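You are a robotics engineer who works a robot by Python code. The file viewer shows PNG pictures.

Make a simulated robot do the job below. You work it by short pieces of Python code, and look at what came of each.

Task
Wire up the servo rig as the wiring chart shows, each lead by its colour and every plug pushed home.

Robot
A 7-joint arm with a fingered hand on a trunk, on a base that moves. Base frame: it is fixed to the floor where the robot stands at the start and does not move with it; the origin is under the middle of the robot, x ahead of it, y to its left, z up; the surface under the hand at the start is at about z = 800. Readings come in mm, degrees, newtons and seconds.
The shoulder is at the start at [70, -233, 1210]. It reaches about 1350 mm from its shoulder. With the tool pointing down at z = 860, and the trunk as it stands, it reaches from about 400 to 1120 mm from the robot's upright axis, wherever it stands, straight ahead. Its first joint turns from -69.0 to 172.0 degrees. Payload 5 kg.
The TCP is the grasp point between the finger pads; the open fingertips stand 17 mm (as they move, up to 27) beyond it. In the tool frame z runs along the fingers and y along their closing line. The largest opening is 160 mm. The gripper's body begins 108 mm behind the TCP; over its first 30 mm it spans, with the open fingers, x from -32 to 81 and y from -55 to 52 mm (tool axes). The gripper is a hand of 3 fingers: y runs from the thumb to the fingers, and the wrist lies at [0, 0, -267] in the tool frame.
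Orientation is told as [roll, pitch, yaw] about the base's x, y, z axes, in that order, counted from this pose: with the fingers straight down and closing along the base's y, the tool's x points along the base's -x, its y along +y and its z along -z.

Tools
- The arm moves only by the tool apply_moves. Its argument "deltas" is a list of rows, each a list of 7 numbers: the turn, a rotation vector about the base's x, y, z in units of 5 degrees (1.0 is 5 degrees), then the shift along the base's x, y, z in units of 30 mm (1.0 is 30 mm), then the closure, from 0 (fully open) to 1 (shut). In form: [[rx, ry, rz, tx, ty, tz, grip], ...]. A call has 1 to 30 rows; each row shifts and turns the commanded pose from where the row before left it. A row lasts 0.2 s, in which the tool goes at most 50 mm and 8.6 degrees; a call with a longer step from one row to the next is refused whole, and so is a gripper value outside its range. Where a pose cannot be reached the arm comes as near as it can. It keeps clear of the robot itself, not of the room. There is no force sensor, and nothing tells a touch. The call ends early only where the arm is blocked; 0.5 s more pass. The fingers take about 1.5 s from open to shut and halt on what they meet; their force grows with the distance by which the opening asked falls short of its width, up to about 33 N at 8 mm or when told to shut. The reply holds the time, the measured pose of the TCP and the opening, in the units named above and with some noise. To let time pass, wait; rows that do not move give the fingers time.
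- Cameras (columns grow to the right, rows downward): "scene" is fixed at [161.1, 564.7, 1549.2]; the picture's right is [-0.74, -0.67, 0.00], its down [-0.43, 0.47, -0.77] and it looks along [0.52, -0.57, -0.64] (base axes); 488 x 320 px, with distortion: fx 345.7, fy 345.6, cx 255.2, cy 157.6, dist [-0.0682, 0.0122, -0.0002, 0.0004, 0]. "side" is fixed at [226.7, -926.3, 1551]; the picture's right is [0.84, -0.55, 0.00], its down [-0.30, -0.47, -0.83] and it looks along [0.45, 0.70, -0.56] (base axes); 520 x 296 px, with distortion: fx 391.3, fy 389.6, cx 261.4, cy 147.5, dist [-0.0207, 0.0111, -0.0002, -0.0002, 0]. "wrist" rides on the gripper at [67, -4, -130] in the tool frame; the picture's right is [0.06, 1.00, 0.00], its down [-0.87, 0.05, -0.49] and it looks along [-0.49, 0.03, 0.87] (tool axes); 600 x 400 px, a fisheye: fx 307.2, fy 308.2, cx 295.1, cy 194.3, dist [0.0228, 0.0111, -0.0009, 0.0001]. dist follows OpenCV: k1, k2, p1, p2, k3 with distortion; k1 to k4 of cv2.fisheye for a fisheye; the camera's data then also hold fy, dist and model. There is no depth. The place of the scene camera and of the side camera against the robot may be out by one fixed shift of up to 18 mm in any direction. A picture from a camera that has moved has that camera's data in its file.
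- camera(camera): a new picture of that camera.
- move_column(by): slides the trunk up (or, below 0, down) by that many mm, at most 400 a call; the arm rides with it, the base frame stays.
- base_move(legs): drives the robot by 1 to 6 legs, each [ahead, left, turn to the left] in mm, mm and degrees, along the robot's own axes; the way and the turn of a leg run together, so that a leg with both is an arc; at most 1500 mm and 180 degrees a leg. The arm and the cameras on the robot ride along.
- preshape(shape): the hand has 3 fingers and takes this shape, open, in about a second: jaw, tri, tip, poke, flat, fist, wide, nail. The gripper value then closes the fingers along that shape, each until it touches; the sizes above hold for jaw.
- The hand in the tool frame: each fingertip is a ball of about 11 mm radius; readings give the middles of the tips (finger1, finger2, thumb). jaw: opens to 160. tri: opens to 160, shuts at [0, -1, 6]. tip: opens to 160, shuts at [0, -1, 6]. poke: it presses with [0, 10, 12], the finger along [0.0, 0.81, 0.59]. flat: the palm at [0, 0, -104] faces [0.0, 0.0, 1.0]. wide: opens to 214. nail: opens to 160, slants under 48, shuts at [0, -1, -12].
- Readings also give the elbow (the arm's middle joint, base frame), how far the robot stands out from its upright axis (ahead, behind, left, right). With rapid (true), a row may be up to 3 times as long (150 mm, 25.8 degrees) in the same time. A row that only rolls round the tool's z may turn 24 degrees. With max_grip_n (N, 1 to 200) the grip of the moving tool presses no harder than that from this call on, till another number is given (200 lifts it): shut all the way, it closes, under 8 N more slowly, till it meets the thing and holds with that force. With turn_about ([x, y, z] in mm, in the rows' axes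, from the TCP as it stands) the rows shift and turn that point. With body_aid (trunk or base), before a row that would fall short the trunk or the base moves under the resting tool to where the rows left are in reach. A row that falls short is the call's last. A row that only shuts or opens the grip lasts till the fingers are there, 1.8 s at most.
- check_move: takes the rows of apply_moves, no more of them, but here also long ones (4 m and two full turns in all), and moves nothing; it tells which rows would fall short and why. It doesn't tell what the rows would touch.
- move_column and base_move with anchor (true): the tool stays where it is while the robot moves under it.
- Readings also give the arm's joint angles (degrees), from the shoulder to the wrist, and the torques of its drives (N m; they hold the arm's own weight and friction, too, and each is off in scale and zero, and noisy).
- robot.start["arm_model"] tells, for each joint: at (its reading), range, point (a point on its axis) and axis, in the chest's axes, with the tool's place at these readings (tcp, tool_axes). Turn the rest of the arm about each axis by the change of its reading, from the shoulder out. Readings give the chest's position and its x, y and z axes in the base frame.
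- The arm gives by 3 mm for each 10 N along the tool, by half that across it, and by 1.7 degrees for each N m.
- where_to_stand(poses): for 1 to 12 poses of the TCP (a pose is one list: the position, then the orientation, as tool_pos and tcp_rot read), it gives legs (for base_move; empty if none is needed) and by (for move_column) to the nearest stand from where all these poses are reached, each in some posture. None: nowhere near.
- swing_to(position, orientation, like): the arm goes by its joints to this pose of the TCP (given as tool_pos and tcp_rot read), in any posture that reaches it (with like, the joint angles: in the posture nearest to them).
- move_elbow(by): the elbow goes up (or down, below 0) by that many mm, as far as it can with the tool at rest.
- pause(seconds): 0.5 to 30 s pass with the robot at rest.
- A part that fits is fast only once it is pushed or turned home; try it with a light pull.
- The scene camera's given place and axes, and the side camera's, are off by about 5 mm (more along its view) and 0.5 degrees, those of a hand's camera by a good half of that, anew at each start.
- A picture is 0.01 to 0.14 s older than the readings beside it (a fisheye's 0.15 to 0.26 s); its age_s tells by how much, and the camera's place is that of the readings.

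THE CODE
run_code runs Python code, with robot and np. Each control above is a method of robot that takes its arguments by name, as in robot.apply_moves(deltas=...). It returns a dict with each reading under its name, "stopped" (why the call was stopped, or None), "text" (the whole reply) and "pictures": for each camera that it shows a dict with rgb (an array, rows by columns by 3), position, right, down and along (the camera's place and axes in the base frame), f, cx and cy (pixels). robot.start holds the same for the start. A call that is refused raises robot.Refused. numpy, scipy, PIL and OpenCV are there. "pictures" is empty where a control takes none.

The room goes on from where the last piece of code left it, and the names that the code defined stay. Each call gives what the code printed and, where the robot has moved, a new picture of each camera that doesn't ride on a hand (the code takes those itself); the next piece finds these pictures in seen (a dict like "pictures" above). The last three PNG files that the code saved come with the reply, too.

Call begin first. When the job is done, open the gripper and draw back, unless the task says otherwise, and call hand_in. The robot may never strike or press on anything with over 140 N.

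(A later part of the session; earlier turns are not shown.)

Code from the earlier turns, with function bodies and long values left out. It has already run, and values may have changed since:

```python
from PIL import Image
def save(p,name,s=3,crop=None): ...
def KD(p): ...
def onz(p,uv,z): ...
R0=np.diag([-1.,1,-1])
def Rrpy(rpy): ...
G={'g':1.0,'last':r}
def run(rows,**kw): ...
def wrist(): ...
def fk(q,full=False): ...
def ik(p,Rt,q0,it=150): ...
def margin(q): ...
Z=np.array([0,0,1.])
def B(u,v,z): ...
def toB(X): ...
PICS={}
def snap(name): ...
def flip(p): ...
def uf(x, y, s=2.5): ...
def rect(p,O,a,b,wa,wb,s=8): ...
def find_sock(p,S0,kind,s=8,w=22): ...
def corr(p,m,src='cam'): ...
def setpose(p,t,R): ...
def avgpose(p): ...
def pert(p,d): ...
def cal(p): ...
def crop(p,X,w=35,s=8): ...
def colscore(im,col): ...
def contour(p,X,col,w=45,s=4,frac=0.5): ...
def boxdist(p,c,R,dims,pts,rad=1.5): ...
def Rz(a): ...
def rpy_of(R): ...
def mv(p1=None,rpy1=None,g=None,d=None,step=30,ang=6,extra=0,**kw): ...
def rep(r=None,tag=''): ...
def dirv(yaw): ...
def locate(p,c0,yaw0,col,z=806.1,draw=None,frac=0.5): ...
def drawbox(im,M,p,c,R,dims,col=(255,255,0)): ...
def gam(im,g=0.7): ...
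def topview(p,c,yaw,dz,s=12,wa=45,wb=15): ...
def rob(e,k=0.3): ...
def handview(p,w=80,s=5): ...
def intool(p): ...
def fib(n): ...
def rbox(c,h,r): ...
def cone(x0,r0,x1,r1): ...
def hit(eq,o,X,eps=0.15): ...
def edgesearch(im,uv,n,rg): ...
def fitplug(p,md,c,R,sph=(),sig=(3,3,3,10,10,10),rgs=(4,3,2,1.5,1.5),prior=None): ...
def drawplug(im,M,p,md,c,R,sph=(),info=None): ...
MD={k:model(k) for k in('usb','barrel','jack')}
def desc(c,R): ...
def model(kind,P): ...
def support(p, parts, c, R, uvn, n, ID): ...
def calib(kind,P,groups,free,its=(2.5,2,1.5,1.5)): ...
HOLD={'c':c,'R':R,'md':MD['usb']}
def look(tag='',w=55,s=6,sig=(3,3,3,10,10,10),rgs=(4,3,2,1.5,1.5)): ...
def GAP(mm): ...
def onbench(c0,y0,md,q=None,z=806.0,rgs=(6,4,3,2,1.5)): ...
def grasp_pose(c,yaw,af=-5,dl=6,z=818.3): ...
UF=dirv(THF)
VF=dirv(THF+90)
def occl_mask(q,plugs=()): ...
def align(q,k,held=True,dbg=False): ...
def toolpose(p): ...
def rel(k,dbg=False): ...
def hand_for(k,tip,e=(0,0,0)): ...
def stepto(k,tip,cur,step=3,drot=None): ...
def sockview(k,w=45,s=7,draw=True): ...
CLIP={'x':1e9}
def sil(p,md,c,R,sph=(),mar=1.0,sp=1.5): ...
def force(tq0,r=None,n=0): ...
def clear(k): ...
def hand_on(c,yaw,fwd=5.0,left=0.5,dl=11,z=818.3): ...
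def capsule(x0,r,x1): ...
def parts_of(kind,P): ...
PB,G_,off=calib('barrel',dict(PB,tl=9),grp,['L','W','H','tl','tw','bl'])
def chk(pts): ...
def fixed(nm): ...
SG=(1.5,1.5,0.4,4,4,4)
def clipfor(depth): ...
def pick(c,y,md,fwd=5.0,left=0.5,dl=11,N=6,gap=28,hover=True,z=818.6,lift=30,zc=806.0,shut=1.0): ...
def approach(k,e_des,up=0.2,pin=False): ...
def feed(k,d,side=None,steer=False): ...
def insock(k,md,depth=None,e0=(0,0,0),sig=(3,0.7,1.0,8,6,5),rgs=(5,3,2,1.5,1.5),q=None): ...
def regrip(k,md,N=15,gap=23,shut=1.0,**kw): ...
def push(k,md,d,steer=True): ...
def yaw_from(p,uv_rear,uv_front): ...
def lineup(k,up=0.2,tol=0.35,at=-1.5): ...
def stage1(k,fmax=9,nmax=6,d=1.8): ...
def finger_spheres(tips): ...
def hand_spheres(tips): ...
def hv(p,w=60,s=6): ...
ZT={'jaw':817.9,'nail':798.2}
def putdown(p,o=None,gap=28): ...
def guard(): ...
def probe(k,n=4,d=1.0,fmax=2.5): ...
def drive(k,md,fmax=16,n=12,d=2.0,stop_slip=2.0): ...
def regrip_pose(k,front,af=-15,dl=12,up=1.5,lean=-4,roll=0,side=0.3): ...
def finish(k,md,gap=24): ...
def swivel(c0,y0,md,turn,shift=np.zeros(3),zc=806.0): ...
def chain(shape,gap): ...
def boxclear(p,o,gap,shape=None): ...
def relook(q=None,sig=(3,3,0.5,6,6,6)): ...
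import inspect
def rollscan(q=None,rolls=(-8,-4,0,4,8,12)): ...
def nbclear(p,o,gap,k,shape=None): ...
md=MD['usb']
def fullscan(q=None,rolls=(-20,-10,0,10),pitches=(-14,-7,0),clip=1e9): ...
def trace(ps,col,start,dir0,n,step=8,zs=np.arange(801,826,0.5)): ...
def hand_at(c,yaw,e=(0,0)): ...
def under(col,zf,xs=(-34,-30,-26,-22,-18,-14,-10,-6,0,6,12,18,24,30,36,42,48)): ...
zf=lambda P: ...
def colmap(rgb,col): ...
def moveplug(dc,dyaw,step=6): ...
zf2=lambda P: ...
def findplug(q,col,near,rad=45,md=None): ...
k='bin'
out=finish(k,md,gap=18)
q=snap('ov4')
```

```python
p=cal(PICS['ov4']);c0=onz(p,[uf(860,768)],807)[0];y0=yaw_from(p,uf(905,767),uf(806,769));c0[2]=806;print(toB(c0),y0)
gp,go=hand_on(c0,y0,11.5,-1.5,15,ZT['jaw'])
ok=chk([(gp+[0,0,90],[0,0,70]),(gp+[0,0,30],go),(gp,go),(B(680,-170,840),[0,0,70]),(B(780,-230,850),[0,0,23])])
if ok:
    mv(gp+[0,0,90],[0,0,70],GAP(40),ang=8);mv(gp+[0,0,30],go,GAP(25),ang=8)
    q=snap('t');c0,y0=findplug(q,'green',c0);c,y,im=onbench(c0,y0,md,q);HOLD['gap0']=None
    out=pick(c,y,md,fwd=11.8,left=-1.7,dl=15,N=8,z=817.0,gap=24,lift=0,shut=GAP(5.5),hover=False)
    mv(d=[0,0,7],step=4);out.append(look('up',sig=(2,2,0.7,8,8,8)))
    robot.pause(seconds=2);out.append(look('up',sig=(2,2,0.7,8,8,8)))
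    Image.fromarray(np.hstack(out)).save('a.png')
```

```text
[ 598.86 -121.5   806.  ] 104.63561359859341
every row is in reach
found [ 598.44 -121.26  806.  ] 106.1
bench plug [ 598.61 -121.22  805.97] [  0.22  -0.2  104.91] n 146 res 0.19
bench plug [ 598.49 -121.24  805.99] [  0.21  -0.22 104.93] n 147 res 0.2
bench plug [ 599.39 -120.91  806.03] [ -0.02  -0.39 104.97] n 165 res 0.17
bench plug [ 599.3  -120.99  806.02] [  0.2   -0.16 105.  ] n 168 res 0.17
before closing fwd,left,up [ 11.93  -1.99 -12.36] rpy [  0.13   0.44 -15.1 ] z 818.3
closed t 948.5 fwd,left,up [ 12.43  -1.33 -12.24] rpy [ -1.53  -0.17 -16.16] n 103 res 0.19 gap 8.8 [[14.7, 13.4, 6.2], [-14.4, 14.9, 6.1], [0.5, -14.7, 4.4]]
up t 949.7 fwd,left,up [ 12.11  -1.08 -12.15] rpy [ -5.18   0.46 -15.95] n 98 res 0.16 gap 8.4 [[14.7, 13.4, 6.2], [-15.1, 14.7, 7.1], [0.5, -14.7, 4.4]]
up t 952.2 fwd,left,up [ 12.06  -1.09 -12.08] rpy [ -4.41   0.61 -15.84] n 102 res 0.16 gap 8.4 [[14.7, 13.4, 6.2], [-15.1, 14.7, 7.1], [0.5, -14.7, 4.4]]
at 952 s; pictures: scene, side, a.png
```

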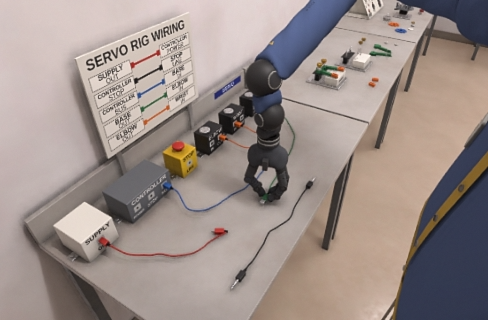

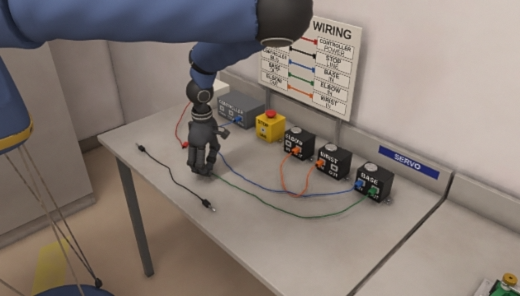

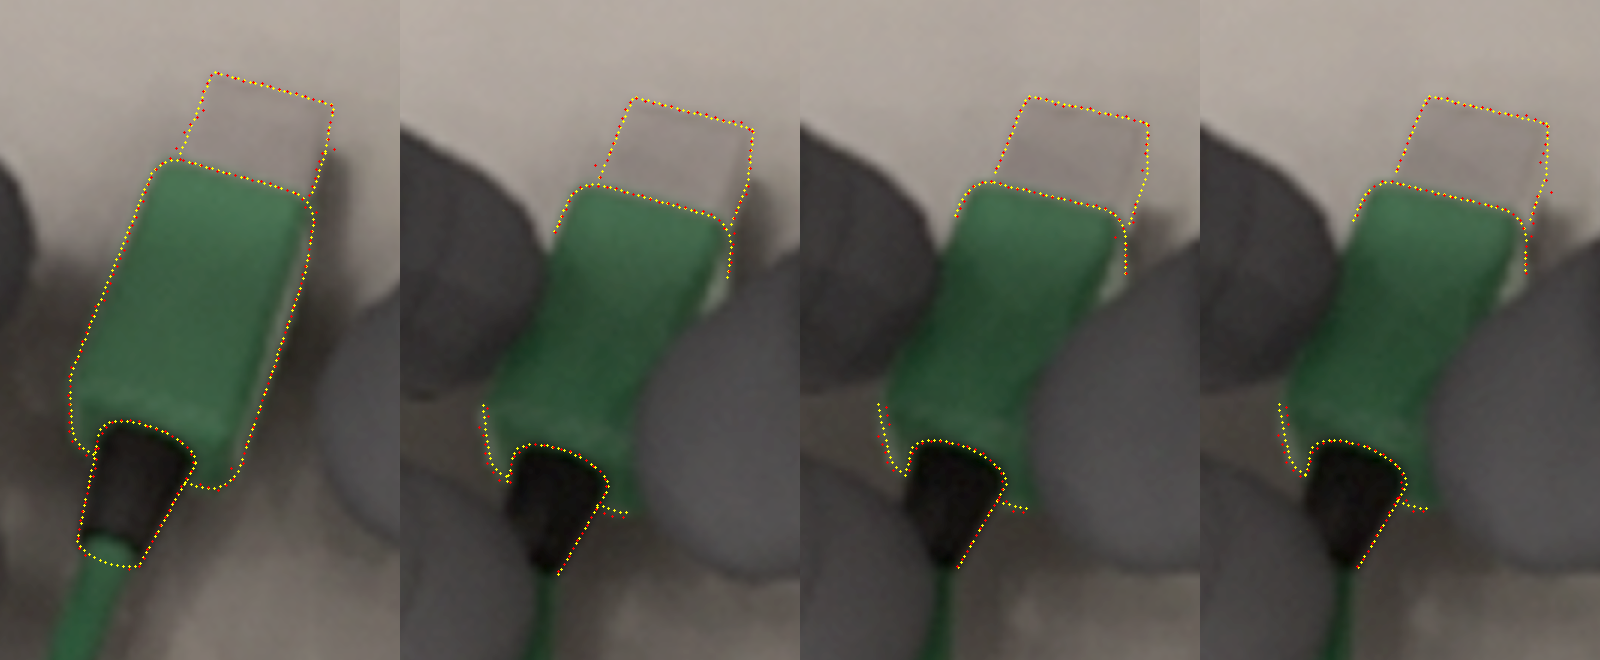

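```python
HOLD['gap0']=G['last']['finger_gap'];out=[]
for p_,o_ in [(B(630,-140,833),[0,0,95]),(B(690,-175,837),[0,0,60]),(B(750,-220,842),[0,0,30])]:
    mv(p_,o_,step=15,ang=7);out.append(look(sig=SG));guard()
Image.fromarray(np.hstack(out)).save('a.png');save(flip(G['q']),'c.png',2)
for dep in (0,4.5,7):
    t,o=hand_for('elbin',[dep,0,0],[-1,-1,0]);print(dep,toB(t),o,boxclear(t,o,9),nbclear(t,o,9,'elbout'))
```

```text
t 954.0 fwd,left,up [ 12.26  -1.16 -12.43] rpy [ -6.09   0.94 -15.86] n 101 res 0.18 gap 8.4 [[14.7, 13.4, 6.2], [-15.1, 14.7, 7.1], [0.5, -14.7, 4.4]]
 t 956.1 fwd,left,up [ 12.26  -1.17 -12.39] rpy [ -6.07   0.87 -15.9 ] n 103 res 0.17 gap 8.4 [[14.7, 13.4, 6.2], [-15.1, 14.7, 7.1], [0.5, -14.7, 4.4]]
 t 958.1 fwd,left,up [ 12.37  -1.18 -12.46] rpy [ -6.8    0.82 -15.82] n 104 res 0.14 gap 8.4 [[14.7, 13.4, 6.2], [-15.1, 14.7, 7.1], [0.5, -14.7, 4.4]]
0 [ 834.7  -235.47  852.86] [ 5.09 -3.33 26.81] 10.0 (np.float64(3.6), np.float64(7.6))
4.5 [ 839.2  -235.48  852.86] [ 5.09 -3.33 26.81] 5.6 (np.float64(2.4), np.float64(7.0))
7 [ 841.7  -235.48  852.86] [ 5.09 -3.33 26.81] 3.2 (np.float64(2.3), np.float64(7.1))
at 958 s; pictures: scene, side, a.png, c.png
```

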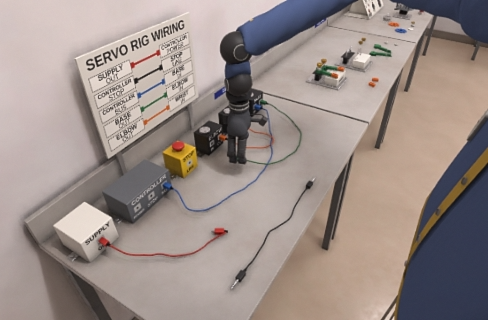

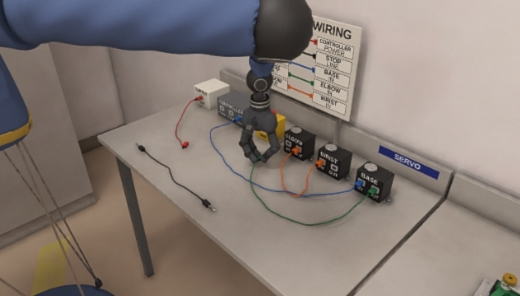

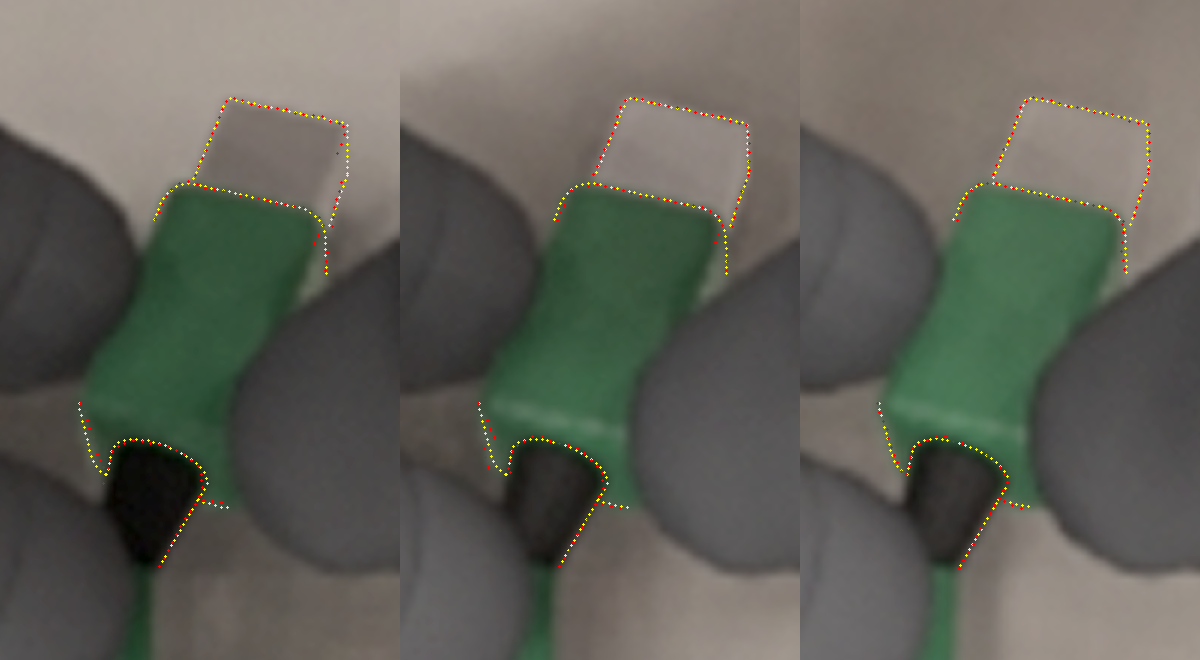

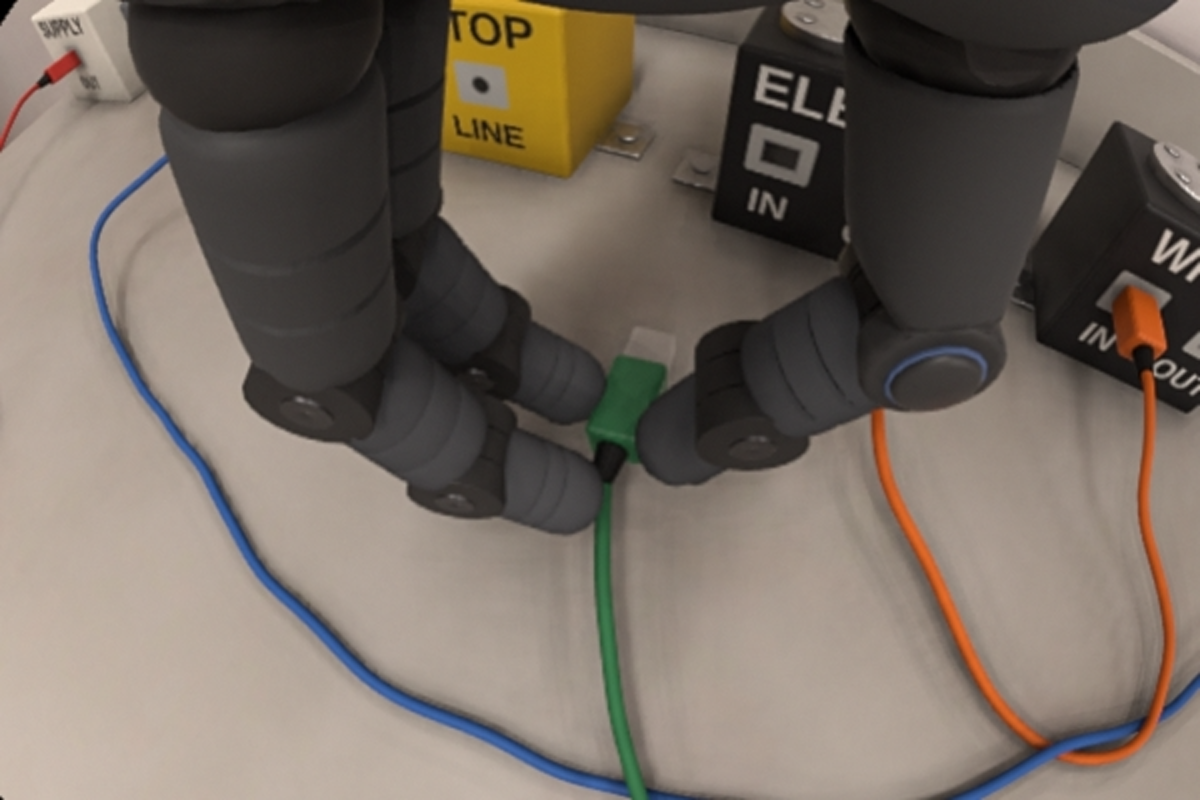

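```python
def approach2(k,ed,up=0.1):
    out=[];CLIP['x']=1e9
    t,o=hand_for(k,[-35,0,1],ed);mv(t,o,step=12,ang=5);out.append(look(sig=SG)[:630]);guard()
    t,o=hand_for(k,[-13,0,up],ed);mv(t,o,step=8,ang=4);out.append(look(sig=(1,1,0.3,2,2,2),rgs=(2,1.5,1.5))[:630]);tip,e=rel(k);guard()
    G['H0']=(HOLD['c'].copy(),HOLD['R'].copy())
    stepto(k,[-2.8,0,up],tip,drot=rpy_of(Rrpy(ed)@Rrpy(e).T)*0.6,step=5);CLIP['x']=13.2
    look(sig=(1,1,0.2,1.5,1.5,1.5),rgs=(2,1.5,1.5));tip,e=rel(k);out.append(sockview(k));guard()
    tq=[G['last']['joint torques']]
    stepto(k,[-1.7,0,up],tip);look(sig=(1,1,0.2,1.5,1.5,1.5),rgs=(2,1.5,1.5));tip,e=rel(k);out.append(sockview(k));tq.append(G['last']['joint torques'])
    G['tq0']=np.mean(tq,0);G['tip']=tip;G['e']=e
    return out
k='elbin'
out=approach2(k,[-0.8,-1,0])
Image.fromarray(np.hstack(out)).save('a.png')
```

```text
t 960.1 fwd,left,up [ 12.36  -1.18 -12.45] rpy [ -7.73   0.47 -15.87] n 103 res 0.11 gap 8.3 [[14.7, 13.4, 6.2], [-15.1, 14.7, 7.1], [0.5, -14.7, 4.4]]
 t 961.6 fwd,left,up [ 12.41  -1.13 -12.44] rpy [ -6.94   0.38 -15.64] n 101 res 0.14 gap 8.3 [[14.7, 13.4, 6.2], [-15.1, 14.7, 7.1], [0.5, -14.7, 4.4]]
   tip(fwd,left,up) [-13.59  -1.36  -0.3 ] rpy [-0.52 -1.43  0.25] | hand-cmd [-0.7  -1.42 -0.63] al [-0.6  -0.11  0.42] 0.16 17636 tq [42.86, 4.97, 21.13, -3.26, 1.26, 0.57, -0.76]
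 t 963.1 fwd,left,up [ 12.44  -1.1  -12.44] rpy [ -6.63   0.61 -15.53] n 68 res 0.18 gap 8.3 [[14.7, 13.4, 6.2], [-15.1, 14.7, 7.1], [0.5, -14.7, 4.4]]
   tip(fwd,left,up) [-3.14  0.74  1.54] rpy [-0.25 -1.24  0.39] | hand-cmd [-1.09 -0.9   0.71] al [ 0.3  -0.1   0.17] 0.17 11636 tq [43.18, 4.33, 20.08, -3.5, 1.28, 0.57, -0.69]
 t 964.2 fwd,left,up [ 12.36  -1.1  -12.42] rpy [ -6.57   1.05 -15.54] n 68 res 0.18 gap 8.3 [[14.7, 13.4, 6.2], [-15.1, 14.7, 7.1], [0.5, -14.7, 4.4]]
   tip(fwd,left,up) [-1.64 -0.13 -0.62] rpy [-0.19 -0.76  0.39] | hand-cmd [-0.95 -1.    0.19] al [-0.33 -0.18  0.37] 0.18 12016 tq [42.73, 3.87, 20.25, -3.5, 1.17, 0.4, -0.83]
at 964 s; pictures: scene, side, a.png
```

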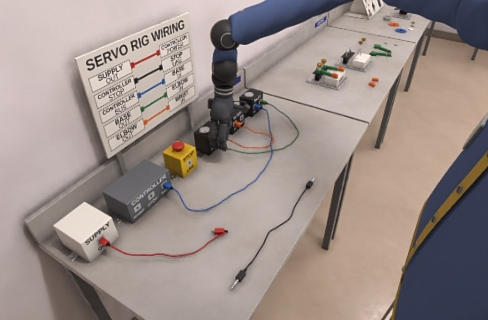

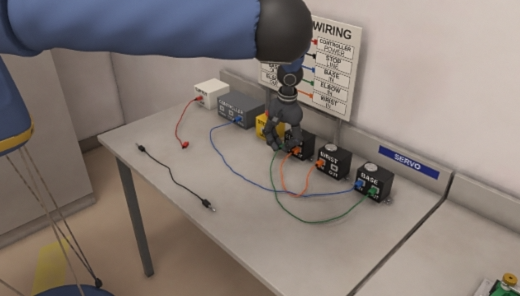

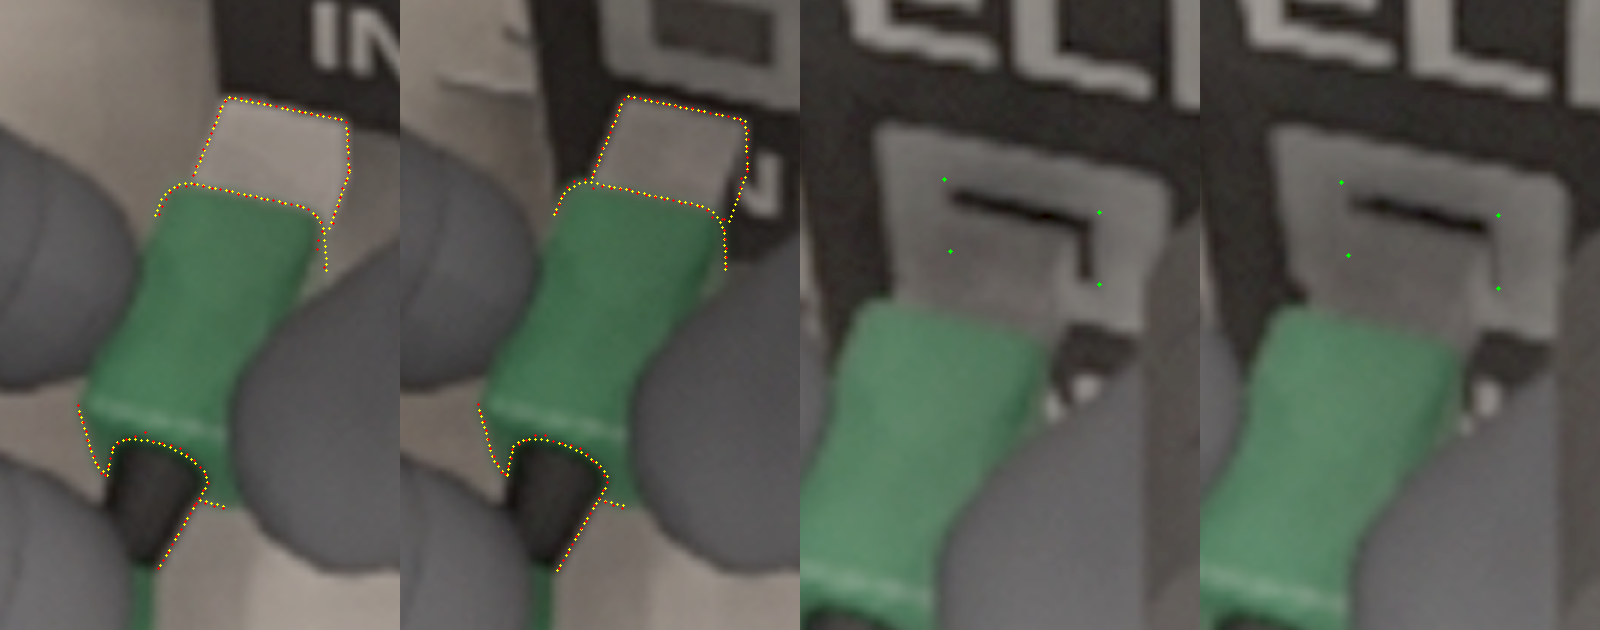

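```python
out=[feed(k,1.0,side=[0.1,0.6])];guard()
if abs(G['tip'][1])<0.5 and abs(G['tip'][2]-0.05)<0.55:
    out+=probe(k,n=3,d=1.1,fmax=2.2)
Image.fromarray(np.hstack(out)).save('a.png')
```

```text
t 965.1 fwd,left,up [ 12.41  -1.11 -12.32] rpy [ -6.39  -0.43 -15.  ] n 69 res 0.18 gap 8.3 [[14.7, 13.4, 6.2], [-15.1, 14.7, 7.1], [0.5, -14.7, 4.4]]
   tip(fwd,left,up) [ 0.14 -0.38  0.61] rpy [-0.05 -2.31  0.79] | hand-cmd [-0.2  -1.52  0.05] al [-0.21 -0.03 -0.28] 0.17 10876 tq [42.99, 5.12, 20.71, -2.59, 1.14, 0.59, -0.81]
   F [-0.53  0.03  0.93] finger,thumb [-25.99 -32.94]
at 965 s; pictures: scene, side, a.png
```

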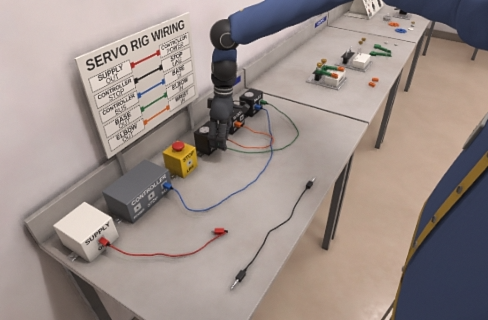

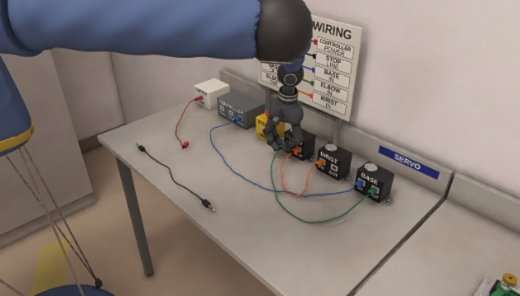

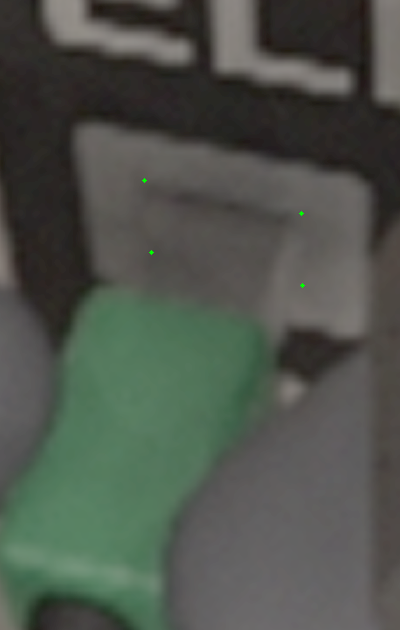

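```python
out=[feed(k,1.0,side=[0.45,-0.15])];guard()
if G['F'][0]<2: out+=probe(k,n=2,d=1.2,fmax=2.2)
Image.fromarray(np.hstack(out)).save('a.png')
```

```text
t 966.3 fwd,left,up [ 12.2   -1.11 -12.39] rpy [ -7.61   0.9  -14.94] n 75 res 0.15 gap 8.3 [[14.7, 13.4, 6.2], [-15.3, 16.7, 6.6], [0.5, -14.7, 4.4]]
   tip(fwd,left,up) [0.42 0.3  0.01] rpy [-1.23 -1.    0.95] | hand-cmd [-0.74 -1.31  0.24] al [ 0.2  -0.03  0.13] 0.17 11000 tq [43.28, 3.67, 20.79, -3.79, 1.34, 0.59, -0.91]
   F [0.   0.39 0.67] finger,thumb [-25.89 -32.49]
 t 967.2 fwd,left,up [ 12.01  -1.15 -12.39] rpy [ -7.61   1.38 -15.39] n 67 res 0.16 gap 8.3 [[14.7, 13.4, 6.2], [-15.3, 14.9, 6.8], [0.5, -14.7, 4.4]]
   tip(fwd,left,up) [ 1.33  0.38 -0.19] rpy [-1.12 -0.4   0.5 ] | hand-cmd [-0.86 -0.95  0.32] al [0.15 0.08 0.22] 0.17 10494 tq [44.75, 3.46, 21.09, -5.03, 1.67, 0.31, -0.72]
   F [1.39 0.1  1.18] finger,thumb [-24.29 -31.43]
 t 968.2 fwd,left,up [ 11.89  -1.19 -12.36] rpy [ -8.64   1.05 -15.73] n 67 res 0.14 gap 8.3 [[14.7, 13.4, 6.2], [-15.3, 14.9, 6.8], [0.5, -14.7, 4.4]]
   tip(fwd,left,up) [2.16 0.21 0.43] rpy [-2.24 -0.63  0.13] | hand-cmd [-1.12 -0.87  0.84] al [0.1  0.02 0.02] 0.17 9788 tq [44.45, 4.15, 21.48, -4.01, 2.07, 0.02, -0.85]
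   F [2.78 0.25 0.08] finger,thumb [-23.36 -30.49]
at 968 s; pictures: scene, side, a.png
```

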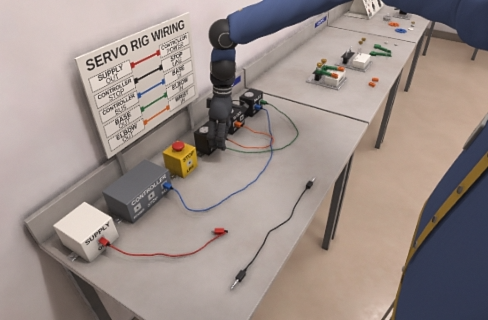

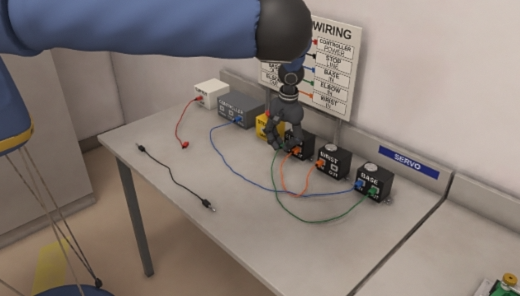

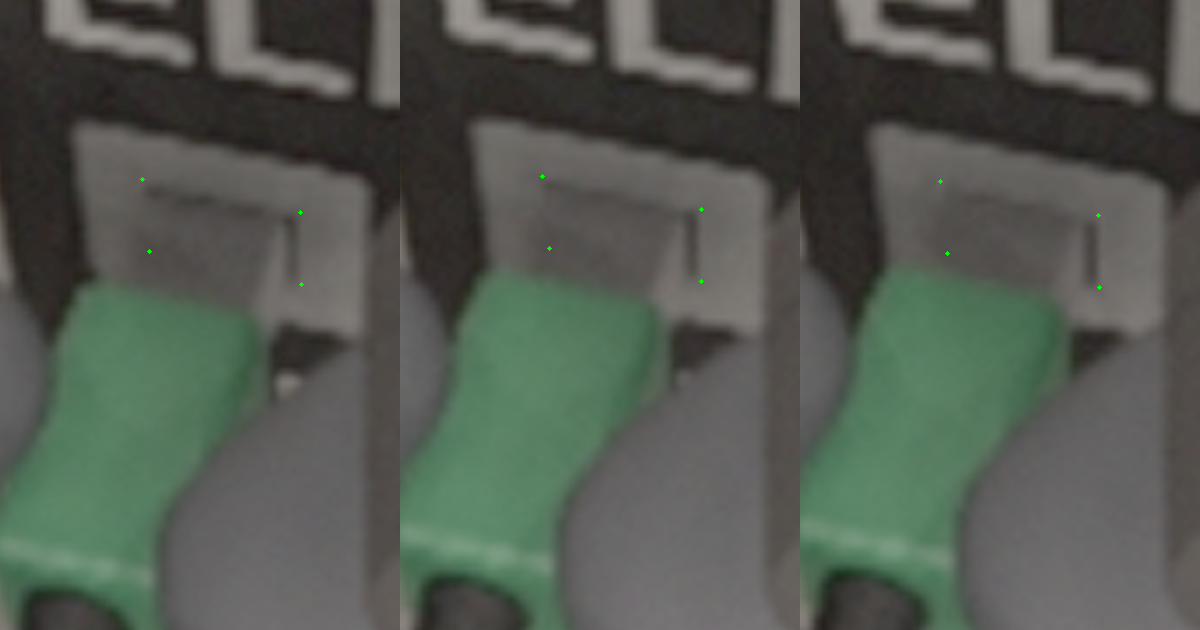

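```python
mv(d=UF*4.0-Z*0.3,step=4);G['depth']=4.5
out=[insock(k,md,4.5,G['e'])]
print(boxclear(G['t'],rpy_of(G['Rt']@R0),9),nbclear(G['t'],rpy_of(G['Rt']@R0),9,'elbout'))
if G['depth']>4.4:
    mv(d=-UF*1.2)
    out+=regrip(k,md,N=14,gap=17.5,af=-15.5,up=2.2,roll=-2,side=1.2)[1:]
    out.append(insock(k,md,None,(-2,0,4),q=G['q']))
Image.fromarray(np.hstack(out)).save('a.png')
```

```text
in elbin depth 5.19 front -5.95 [ 0.13 -0.02] rpy [-3.62 -0.16  0.45] n 66 res 0.14 h-c [-1.57 -1.    0.31] gap 8.0 F [4.6 0.4 0.3] tips [[-20.7, 16.8, 5.9], [-26.8, -16.0, 5.4]]
3.7 (np.float64(1.9), np.float64(6.6))
in elbin depth 5.32 front -5.83 [ 0.07 -0.08] rpy [-1.66 -0.7   2.15] n 120 res 0.17 h-c [-0.01 -0.64  0.22] gap 16.7 F [-1.   0.  -0.1] tips [[-20.7, 20.1, 7.5], [-24.5, -22.1, 4.1]]
in elbin depth 5.31 front -5.84 [-0.02 -0.  ] rpy [-2.23 -1.25  2.11] n 125 res 0.15 h-c [-0.52 -1.26 -0.1 ] gap 16.6 F [-1.2 -0.7  2.3] tips [[-22.4, 21.2, 0.5], [-29.2, -21.3, 3.2]]
in elbin depth 5.47 front -5.68 [ 0.05 -0.04] rpy [-1.21 -1.05  2.  ] n 124 res 0.15 h-c [-0.18 -0.97 -0.09] gap 16.6 F [-1.1 -0.8  0.6] tips [[-21.5, 22.0, 0.8], [-28.3, -20.4, 3.5]]
in elbin depth 5.40 front -5.75 [ 0.11 -0.06] rpy [-5.37 -0.82  2.83] n 79 res 0.14 h-c [-0.47 -0.4   0.12] gap 7.1 F [1.2 0.6 0.6] tips [[-20.7, 15.1, 2.4], [-29.4, -17.6, 2.8]]
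in elbin depth 5.40 front -5.75 [ 0.11 -0.06] rpy [-5.43 -0.81  2.83] n 79 res 0.13 h-c [-0.47 -0.4   0.12] gap 7.1 F [1.2 0.6 0.6] tips [[-20.7, 15.1, 2.4], [-29.4, -17.6, 2.8]]
at 978 s; pictures: scene, side, a.png
```

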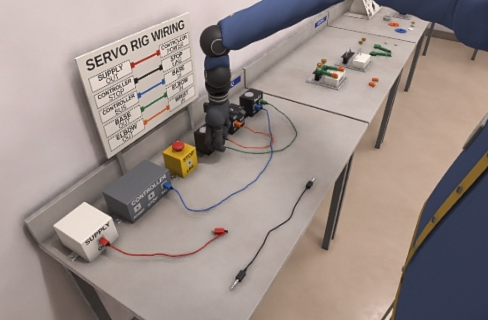

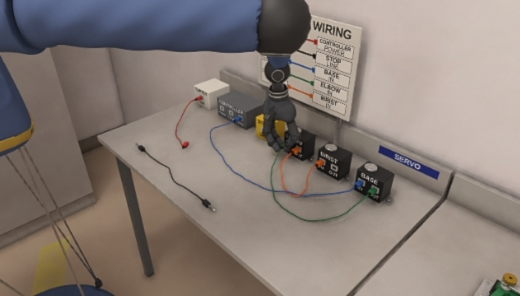

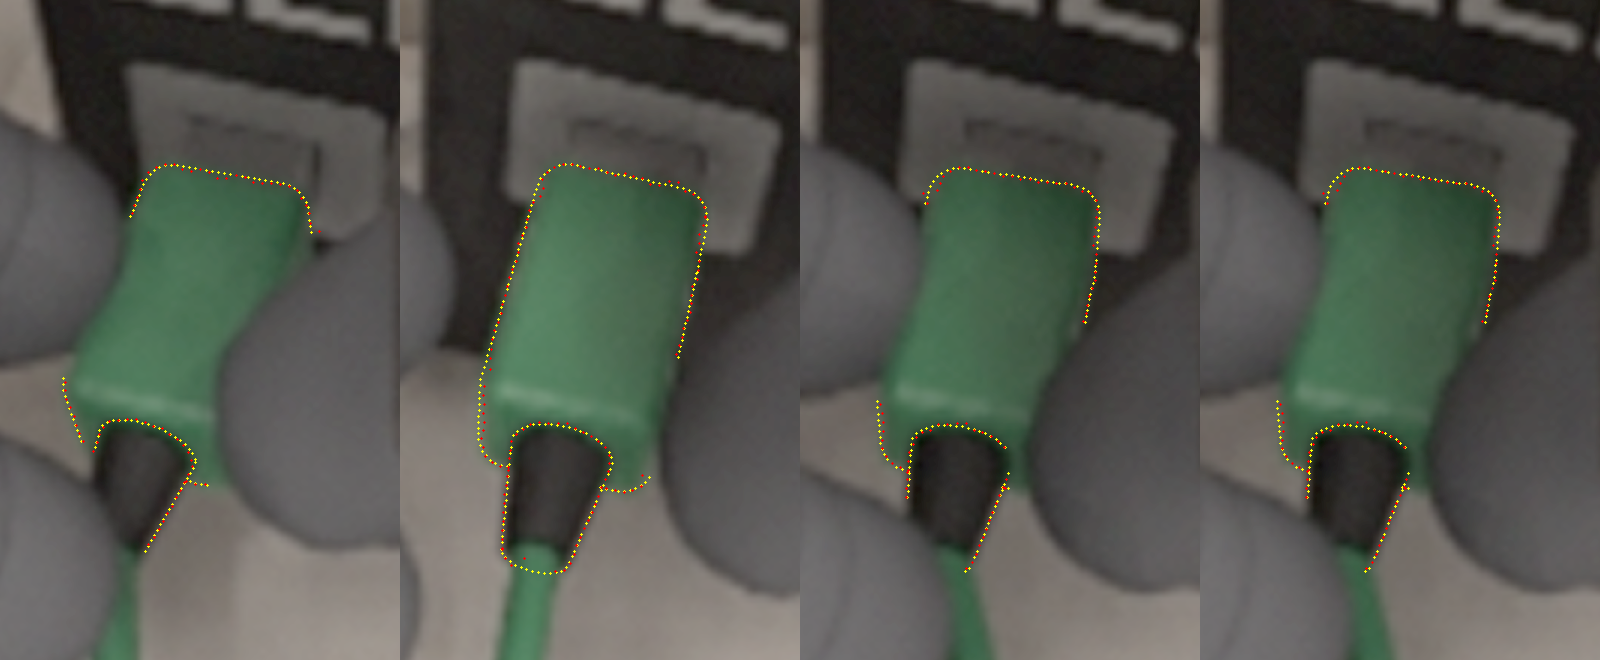

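```python
out=drive(k,md,fmax=19,stop_slip=3)
Image.fromarray(np.hstack(out)).save('a.png')
```

```text
in elbin depth 5.37 front -5.77 [-0.   -0.04] rpy [-5.21 -0.77  2.64] n 79 res 0.19 h-c [-0.46 -0.39  0.12] gap 7.1 F [1.6 0.7 0.5] tips [[-20.7, 15.2, 2.4], [-29.4, -17.6, 2.8]]
in elbin depth 5.37 front -5.78 [-0.01 -0.01] rpy [-4.49 -0.81  3.47] n 80 res 0.14 h-c [-2.21 -1.73  0.19] gap 6.6 F [ 6.2  0.5 -0.5] tips [[-20.5, 14.6, 2.7], [-29.1, -18.2, 3.0]]
in elbin depth 6.00 front -5.15 [-0.05 -0.05] rpy [-3.88 -0.68  2.44] n 80 res 0.18 h-c [-3.24 -1.83 -0.27] gap 6.6 F [11.4  2.5 -0.6] tips [[-19.5, 15.3, 2.4], [-28.2, -17.5, 2.8]]
in elbin depth 6.90 front -4.25 [ 0.05 -0.05] rpy [-4.26 -0.64  2.52] n 79 res 0.18 h-c [-4.12 -2.51 -0.54] gap 6.6 F [14.8  2.4 -1.4] tips [[-18.3, 15.4, 2.2], [-27.1, -17.4, 2.7]]
in elbin depth 11.12 front -0.03 [0.15 0.  ] rpy [-2.76 -0.6   0.45] n 77 res 0.17 h-c [-2.35 -2.08 -0.1 ] gap 6.5 F [10.1  2.8  0.2] tips [[-14.2, 16.4, 3.8], [-23.3, -16.1, 3.3]]
in elbin depth 11.40 front 0.25 [ 0.19 -0.  ] rpy [-1.11 -0.74  0.15] n 77 res 0.20 h-c [-4.05 -2.05 -0.34] gap 6.5 F [12.8  3.5 -0.9] tips [[-13.9, 16.6, 3.7], [-23.0, -16.0, 3.2]]
in elbin depth 11.51 front 0.36 [ 0.31 -0.01] rpy [-0.1  -0.58  0.44] n 77 res 0.20 h-c [-5.86 -2.22 -0.16] gap 6.5 F [17.3  2.8 -0.6] tips [[-13.7, 16.5, 4.0], [-22.9, -16.1, 3.6]]
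stop: slip 0.8 home 3
at 985 s; pictures: scene, side, a.png
```

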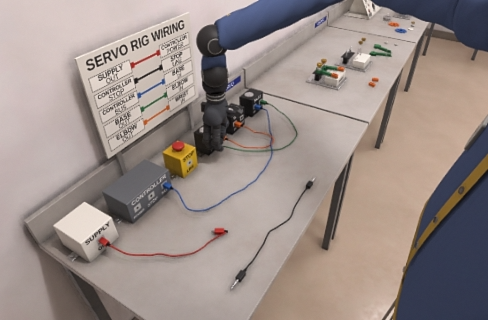

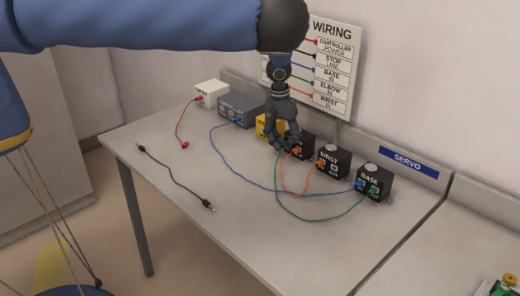

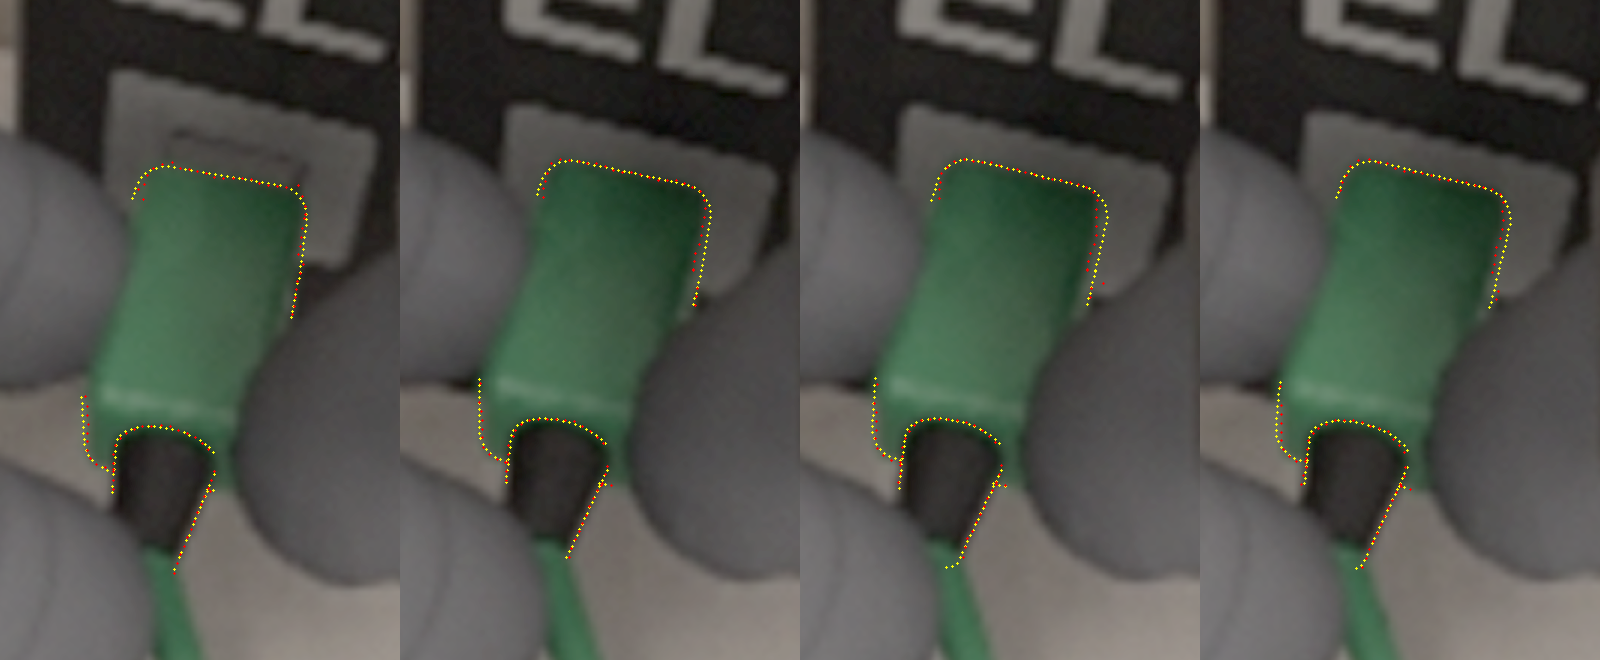

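```python
out=finish(k,md,gap=18)
Image.fromarray(np.hstack(out)).save('a.png')
p=cal(PICS['ov4']);cR=onz(p,[uf(1128,956)],807)[0];yR=yaw_from(p,uf(1082,958),uf(1205,953));cR[2]=806;print(toB(cR),yR)
cL=onz(p,[uf(302,860)],807)[0];yL=yaw_from(p,uf(343,872),uf(238,840));cL[2]=806;print(toB(cL),yL)
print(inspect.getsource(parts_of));print(MD['jack']['P'])
mv(B(640,-240,930),[0,0,0],GAP(60),ang=8)
gp,go=hand_on(cR,yR,12,-2,12,ZT['jaw'])
print(chk([(gp+[0,0,60],[0,0,-20]),(gp+[0,0,30],go),(gp-[0,0,20],go)]))
```

```text
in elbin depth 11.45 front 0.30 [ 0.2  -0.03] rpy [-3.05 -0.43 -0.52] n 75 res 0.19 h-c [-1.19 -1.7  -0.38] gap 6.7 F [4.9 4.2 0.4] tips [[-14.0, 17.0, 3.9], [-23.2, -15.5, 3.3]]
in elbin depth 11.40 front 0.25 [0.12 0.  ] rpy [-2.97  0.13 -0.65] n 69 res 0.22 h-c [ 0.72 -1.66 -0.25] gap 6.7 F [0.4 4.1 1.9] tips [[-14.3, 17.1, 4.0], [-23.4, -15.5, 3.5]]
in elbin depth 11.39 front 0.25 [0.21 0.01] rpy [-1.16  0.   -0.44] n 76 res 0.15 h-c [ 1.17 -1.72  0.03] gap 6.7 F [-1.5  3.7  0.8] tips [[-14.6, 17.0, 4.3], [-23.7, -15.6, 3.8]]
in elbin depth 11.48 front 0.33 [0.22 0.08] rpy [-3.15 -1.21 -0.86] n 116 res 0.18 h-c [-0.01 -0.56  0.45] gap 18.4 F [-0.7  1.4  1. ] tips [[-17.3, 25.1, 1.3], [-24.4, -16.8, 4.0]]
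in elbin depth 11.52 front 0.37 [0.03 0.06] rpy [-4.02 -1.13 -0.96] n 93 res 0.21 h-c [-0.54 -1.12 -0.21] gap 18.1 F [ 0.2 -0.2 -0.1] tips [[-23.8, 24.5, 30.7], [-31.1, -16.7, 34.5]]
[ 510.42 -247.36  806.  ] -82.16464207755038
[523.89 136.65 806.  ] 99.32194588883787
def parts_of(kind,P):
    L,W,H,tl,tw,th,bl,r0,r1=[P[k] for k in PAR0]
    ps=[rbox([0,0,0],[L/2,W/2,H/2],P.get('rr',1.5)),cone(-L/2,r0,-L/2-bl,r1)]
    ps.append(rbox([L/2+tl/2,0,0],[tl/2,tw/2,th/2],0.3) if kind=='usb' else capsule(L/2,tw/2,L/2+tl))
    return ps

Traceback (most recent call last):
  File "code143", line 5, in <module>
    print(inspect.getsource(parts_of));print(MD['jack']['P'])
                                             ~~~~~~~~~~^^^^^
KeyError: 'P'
at 993 s; pictures: scene, side, a.png
```

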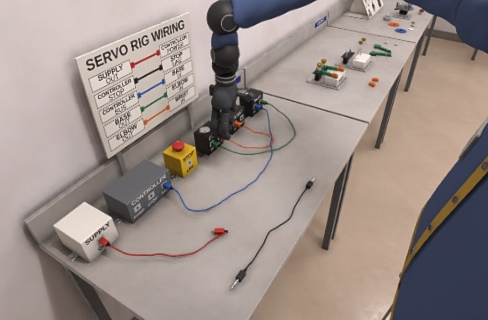

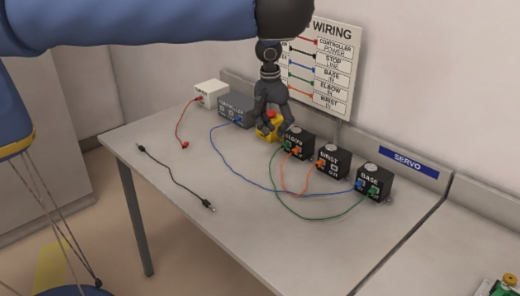

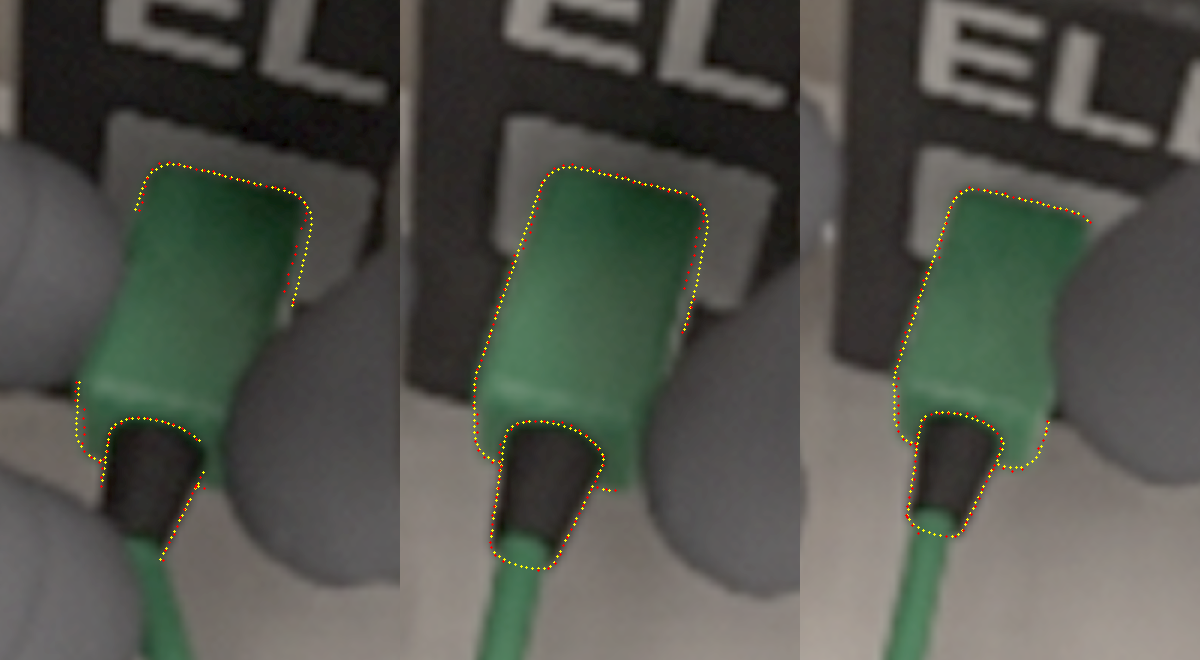

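```python
mv(B(640,-240,930),[0,0,0],GAP(60),ang=8)
r=robot.preshape(shape='nail');G['last']=r;G['g']=0;G['shape']='nail'
gp,go=hand_on(cR,yR,12,-2,12,ZT['nail'])
ok=chk([(gp+[0,0,80],[0,0,-20]),(gp+[0,0,30],go),(gp,go)])
vs=[];ims=[]
if ok:
    for dl,fw,h in ((60,15,30),(35,18,20),(5,20,16)):
        gp,go=hand_on(cR,yR,fw,0,dl,ZT['nail']+h);mv(gp,go,GAP(46),ang=8);q=snap('bk%d'%dl);vs.append(cal(q))
        im,M=crop(vs[-1],cR+dirv(yR)*8,55,6);ims.append(np.ascontiguousarray(gam(im,0.7)[::-1,::-1][:,80:-80]))
    Image.fromarray(np.hstack(ims)).save('a.png');save(flip(q),'c.png',2)
```

```text
every row is in reach
at 1002 s; pictures: scene, side, a.png, c.png
```

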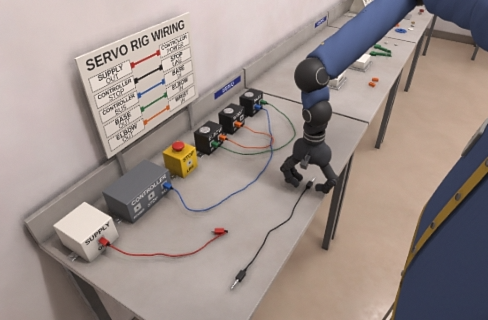

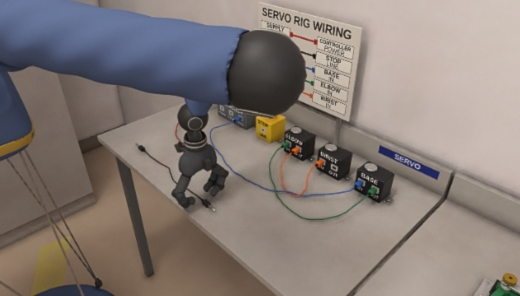

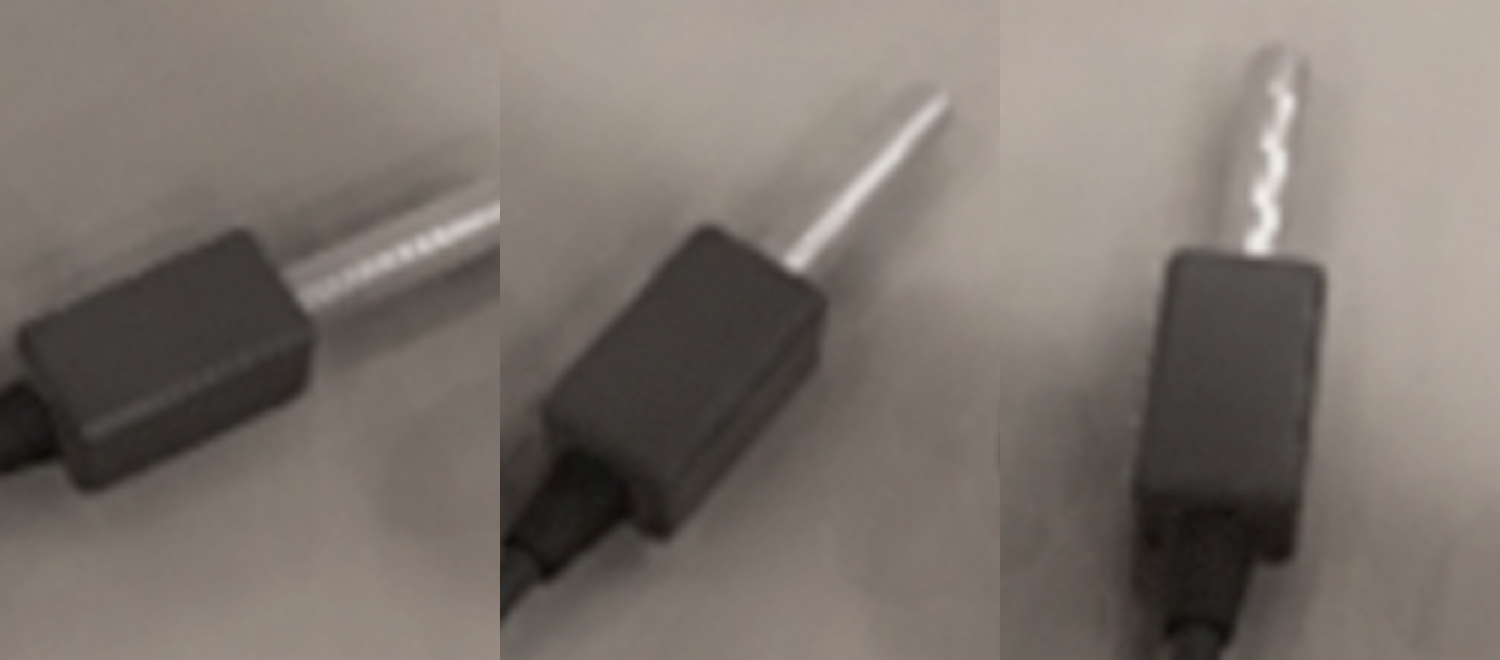

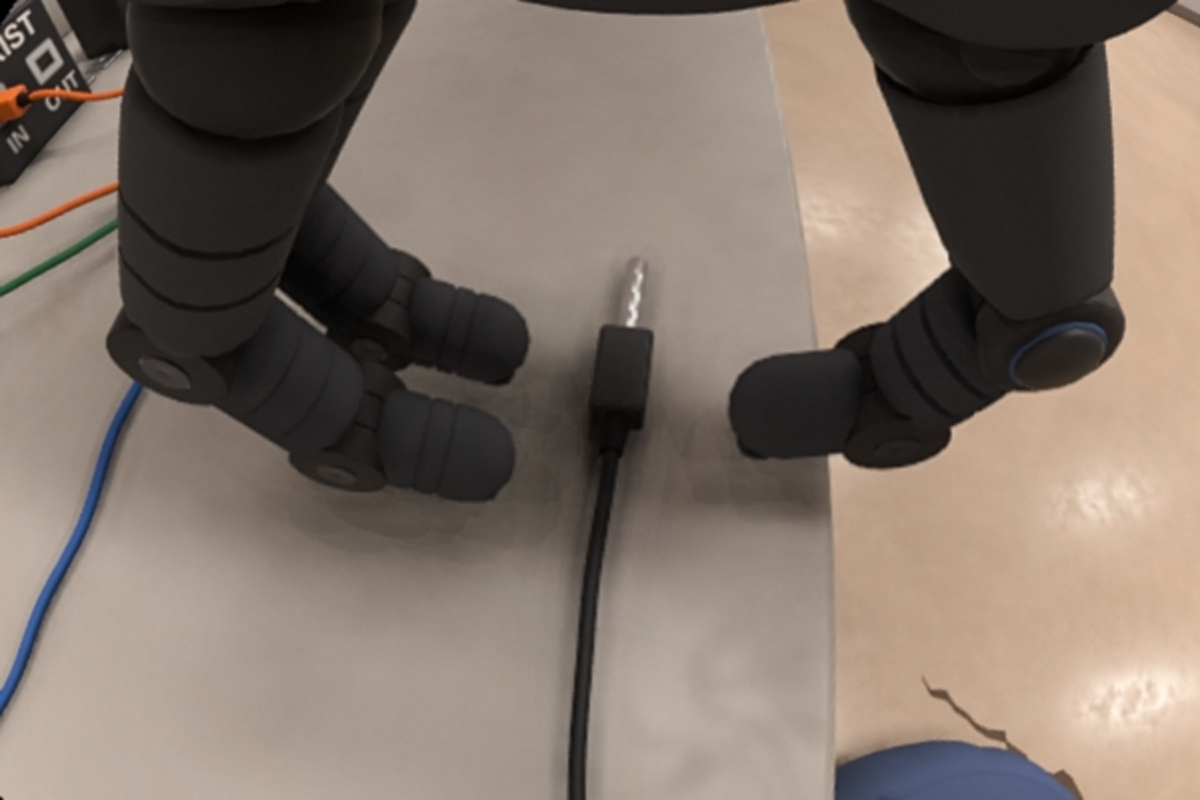

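```python
PJ=dict(PB,tl=25.0,tw=6.35,rr=2.0);MD['jack']=model('jack',PJ);CLIP['x']=1e9
c,y,im=onbench(cR,yR,MD['jack'],PICS['bk5'])
PJ,G_,off=calib('jack',PJ,[(c,y,vs)],['L','W','H','tl','rr','bl'],its=(3,2.5,2,1.5,1.5))
MD['jack']=model('jack',PJ);ims=[]
for i,v in enumerate(vs):
    cc=G_[0][:3]+off[i];im,M=crop(v,cc+dirv(y)*9,65,5);im=gam(im,0.7);drawplug(im,M,v,MD['jack'],cc,Rz(G_[0][3]),(),{'tg':np.zeros((0,2))});ims.append(np.ascontiguousarray(im[::-1,::-1][:,40:-40]))
Image.fromarray(np.hstack(ims)).save('a.png')
```

```text
bench plug [ 510.56 -246.37  805.89] [  0.     0.18 -81.  ] n 156 res 0.2
{'L': 25.89, 'W': 14.74, 'H': 12.95, 'tl': 23.16, 'tw': 6.35, 'th': 7.95, 'bl': 10.14, 'r0': 4.31, 'r1': 2.77, 'rr': 2.15} [(array([ 510.7 , -247.05,  805.58]), np.float64(-80.8))] 0.13136085629784489
[[-0.18  0.33 -0.15]
 [-0.09  0.02  0.07]
 [-0.07  0.14 -0.06]]
at 1002 s; pictures: a.png
```

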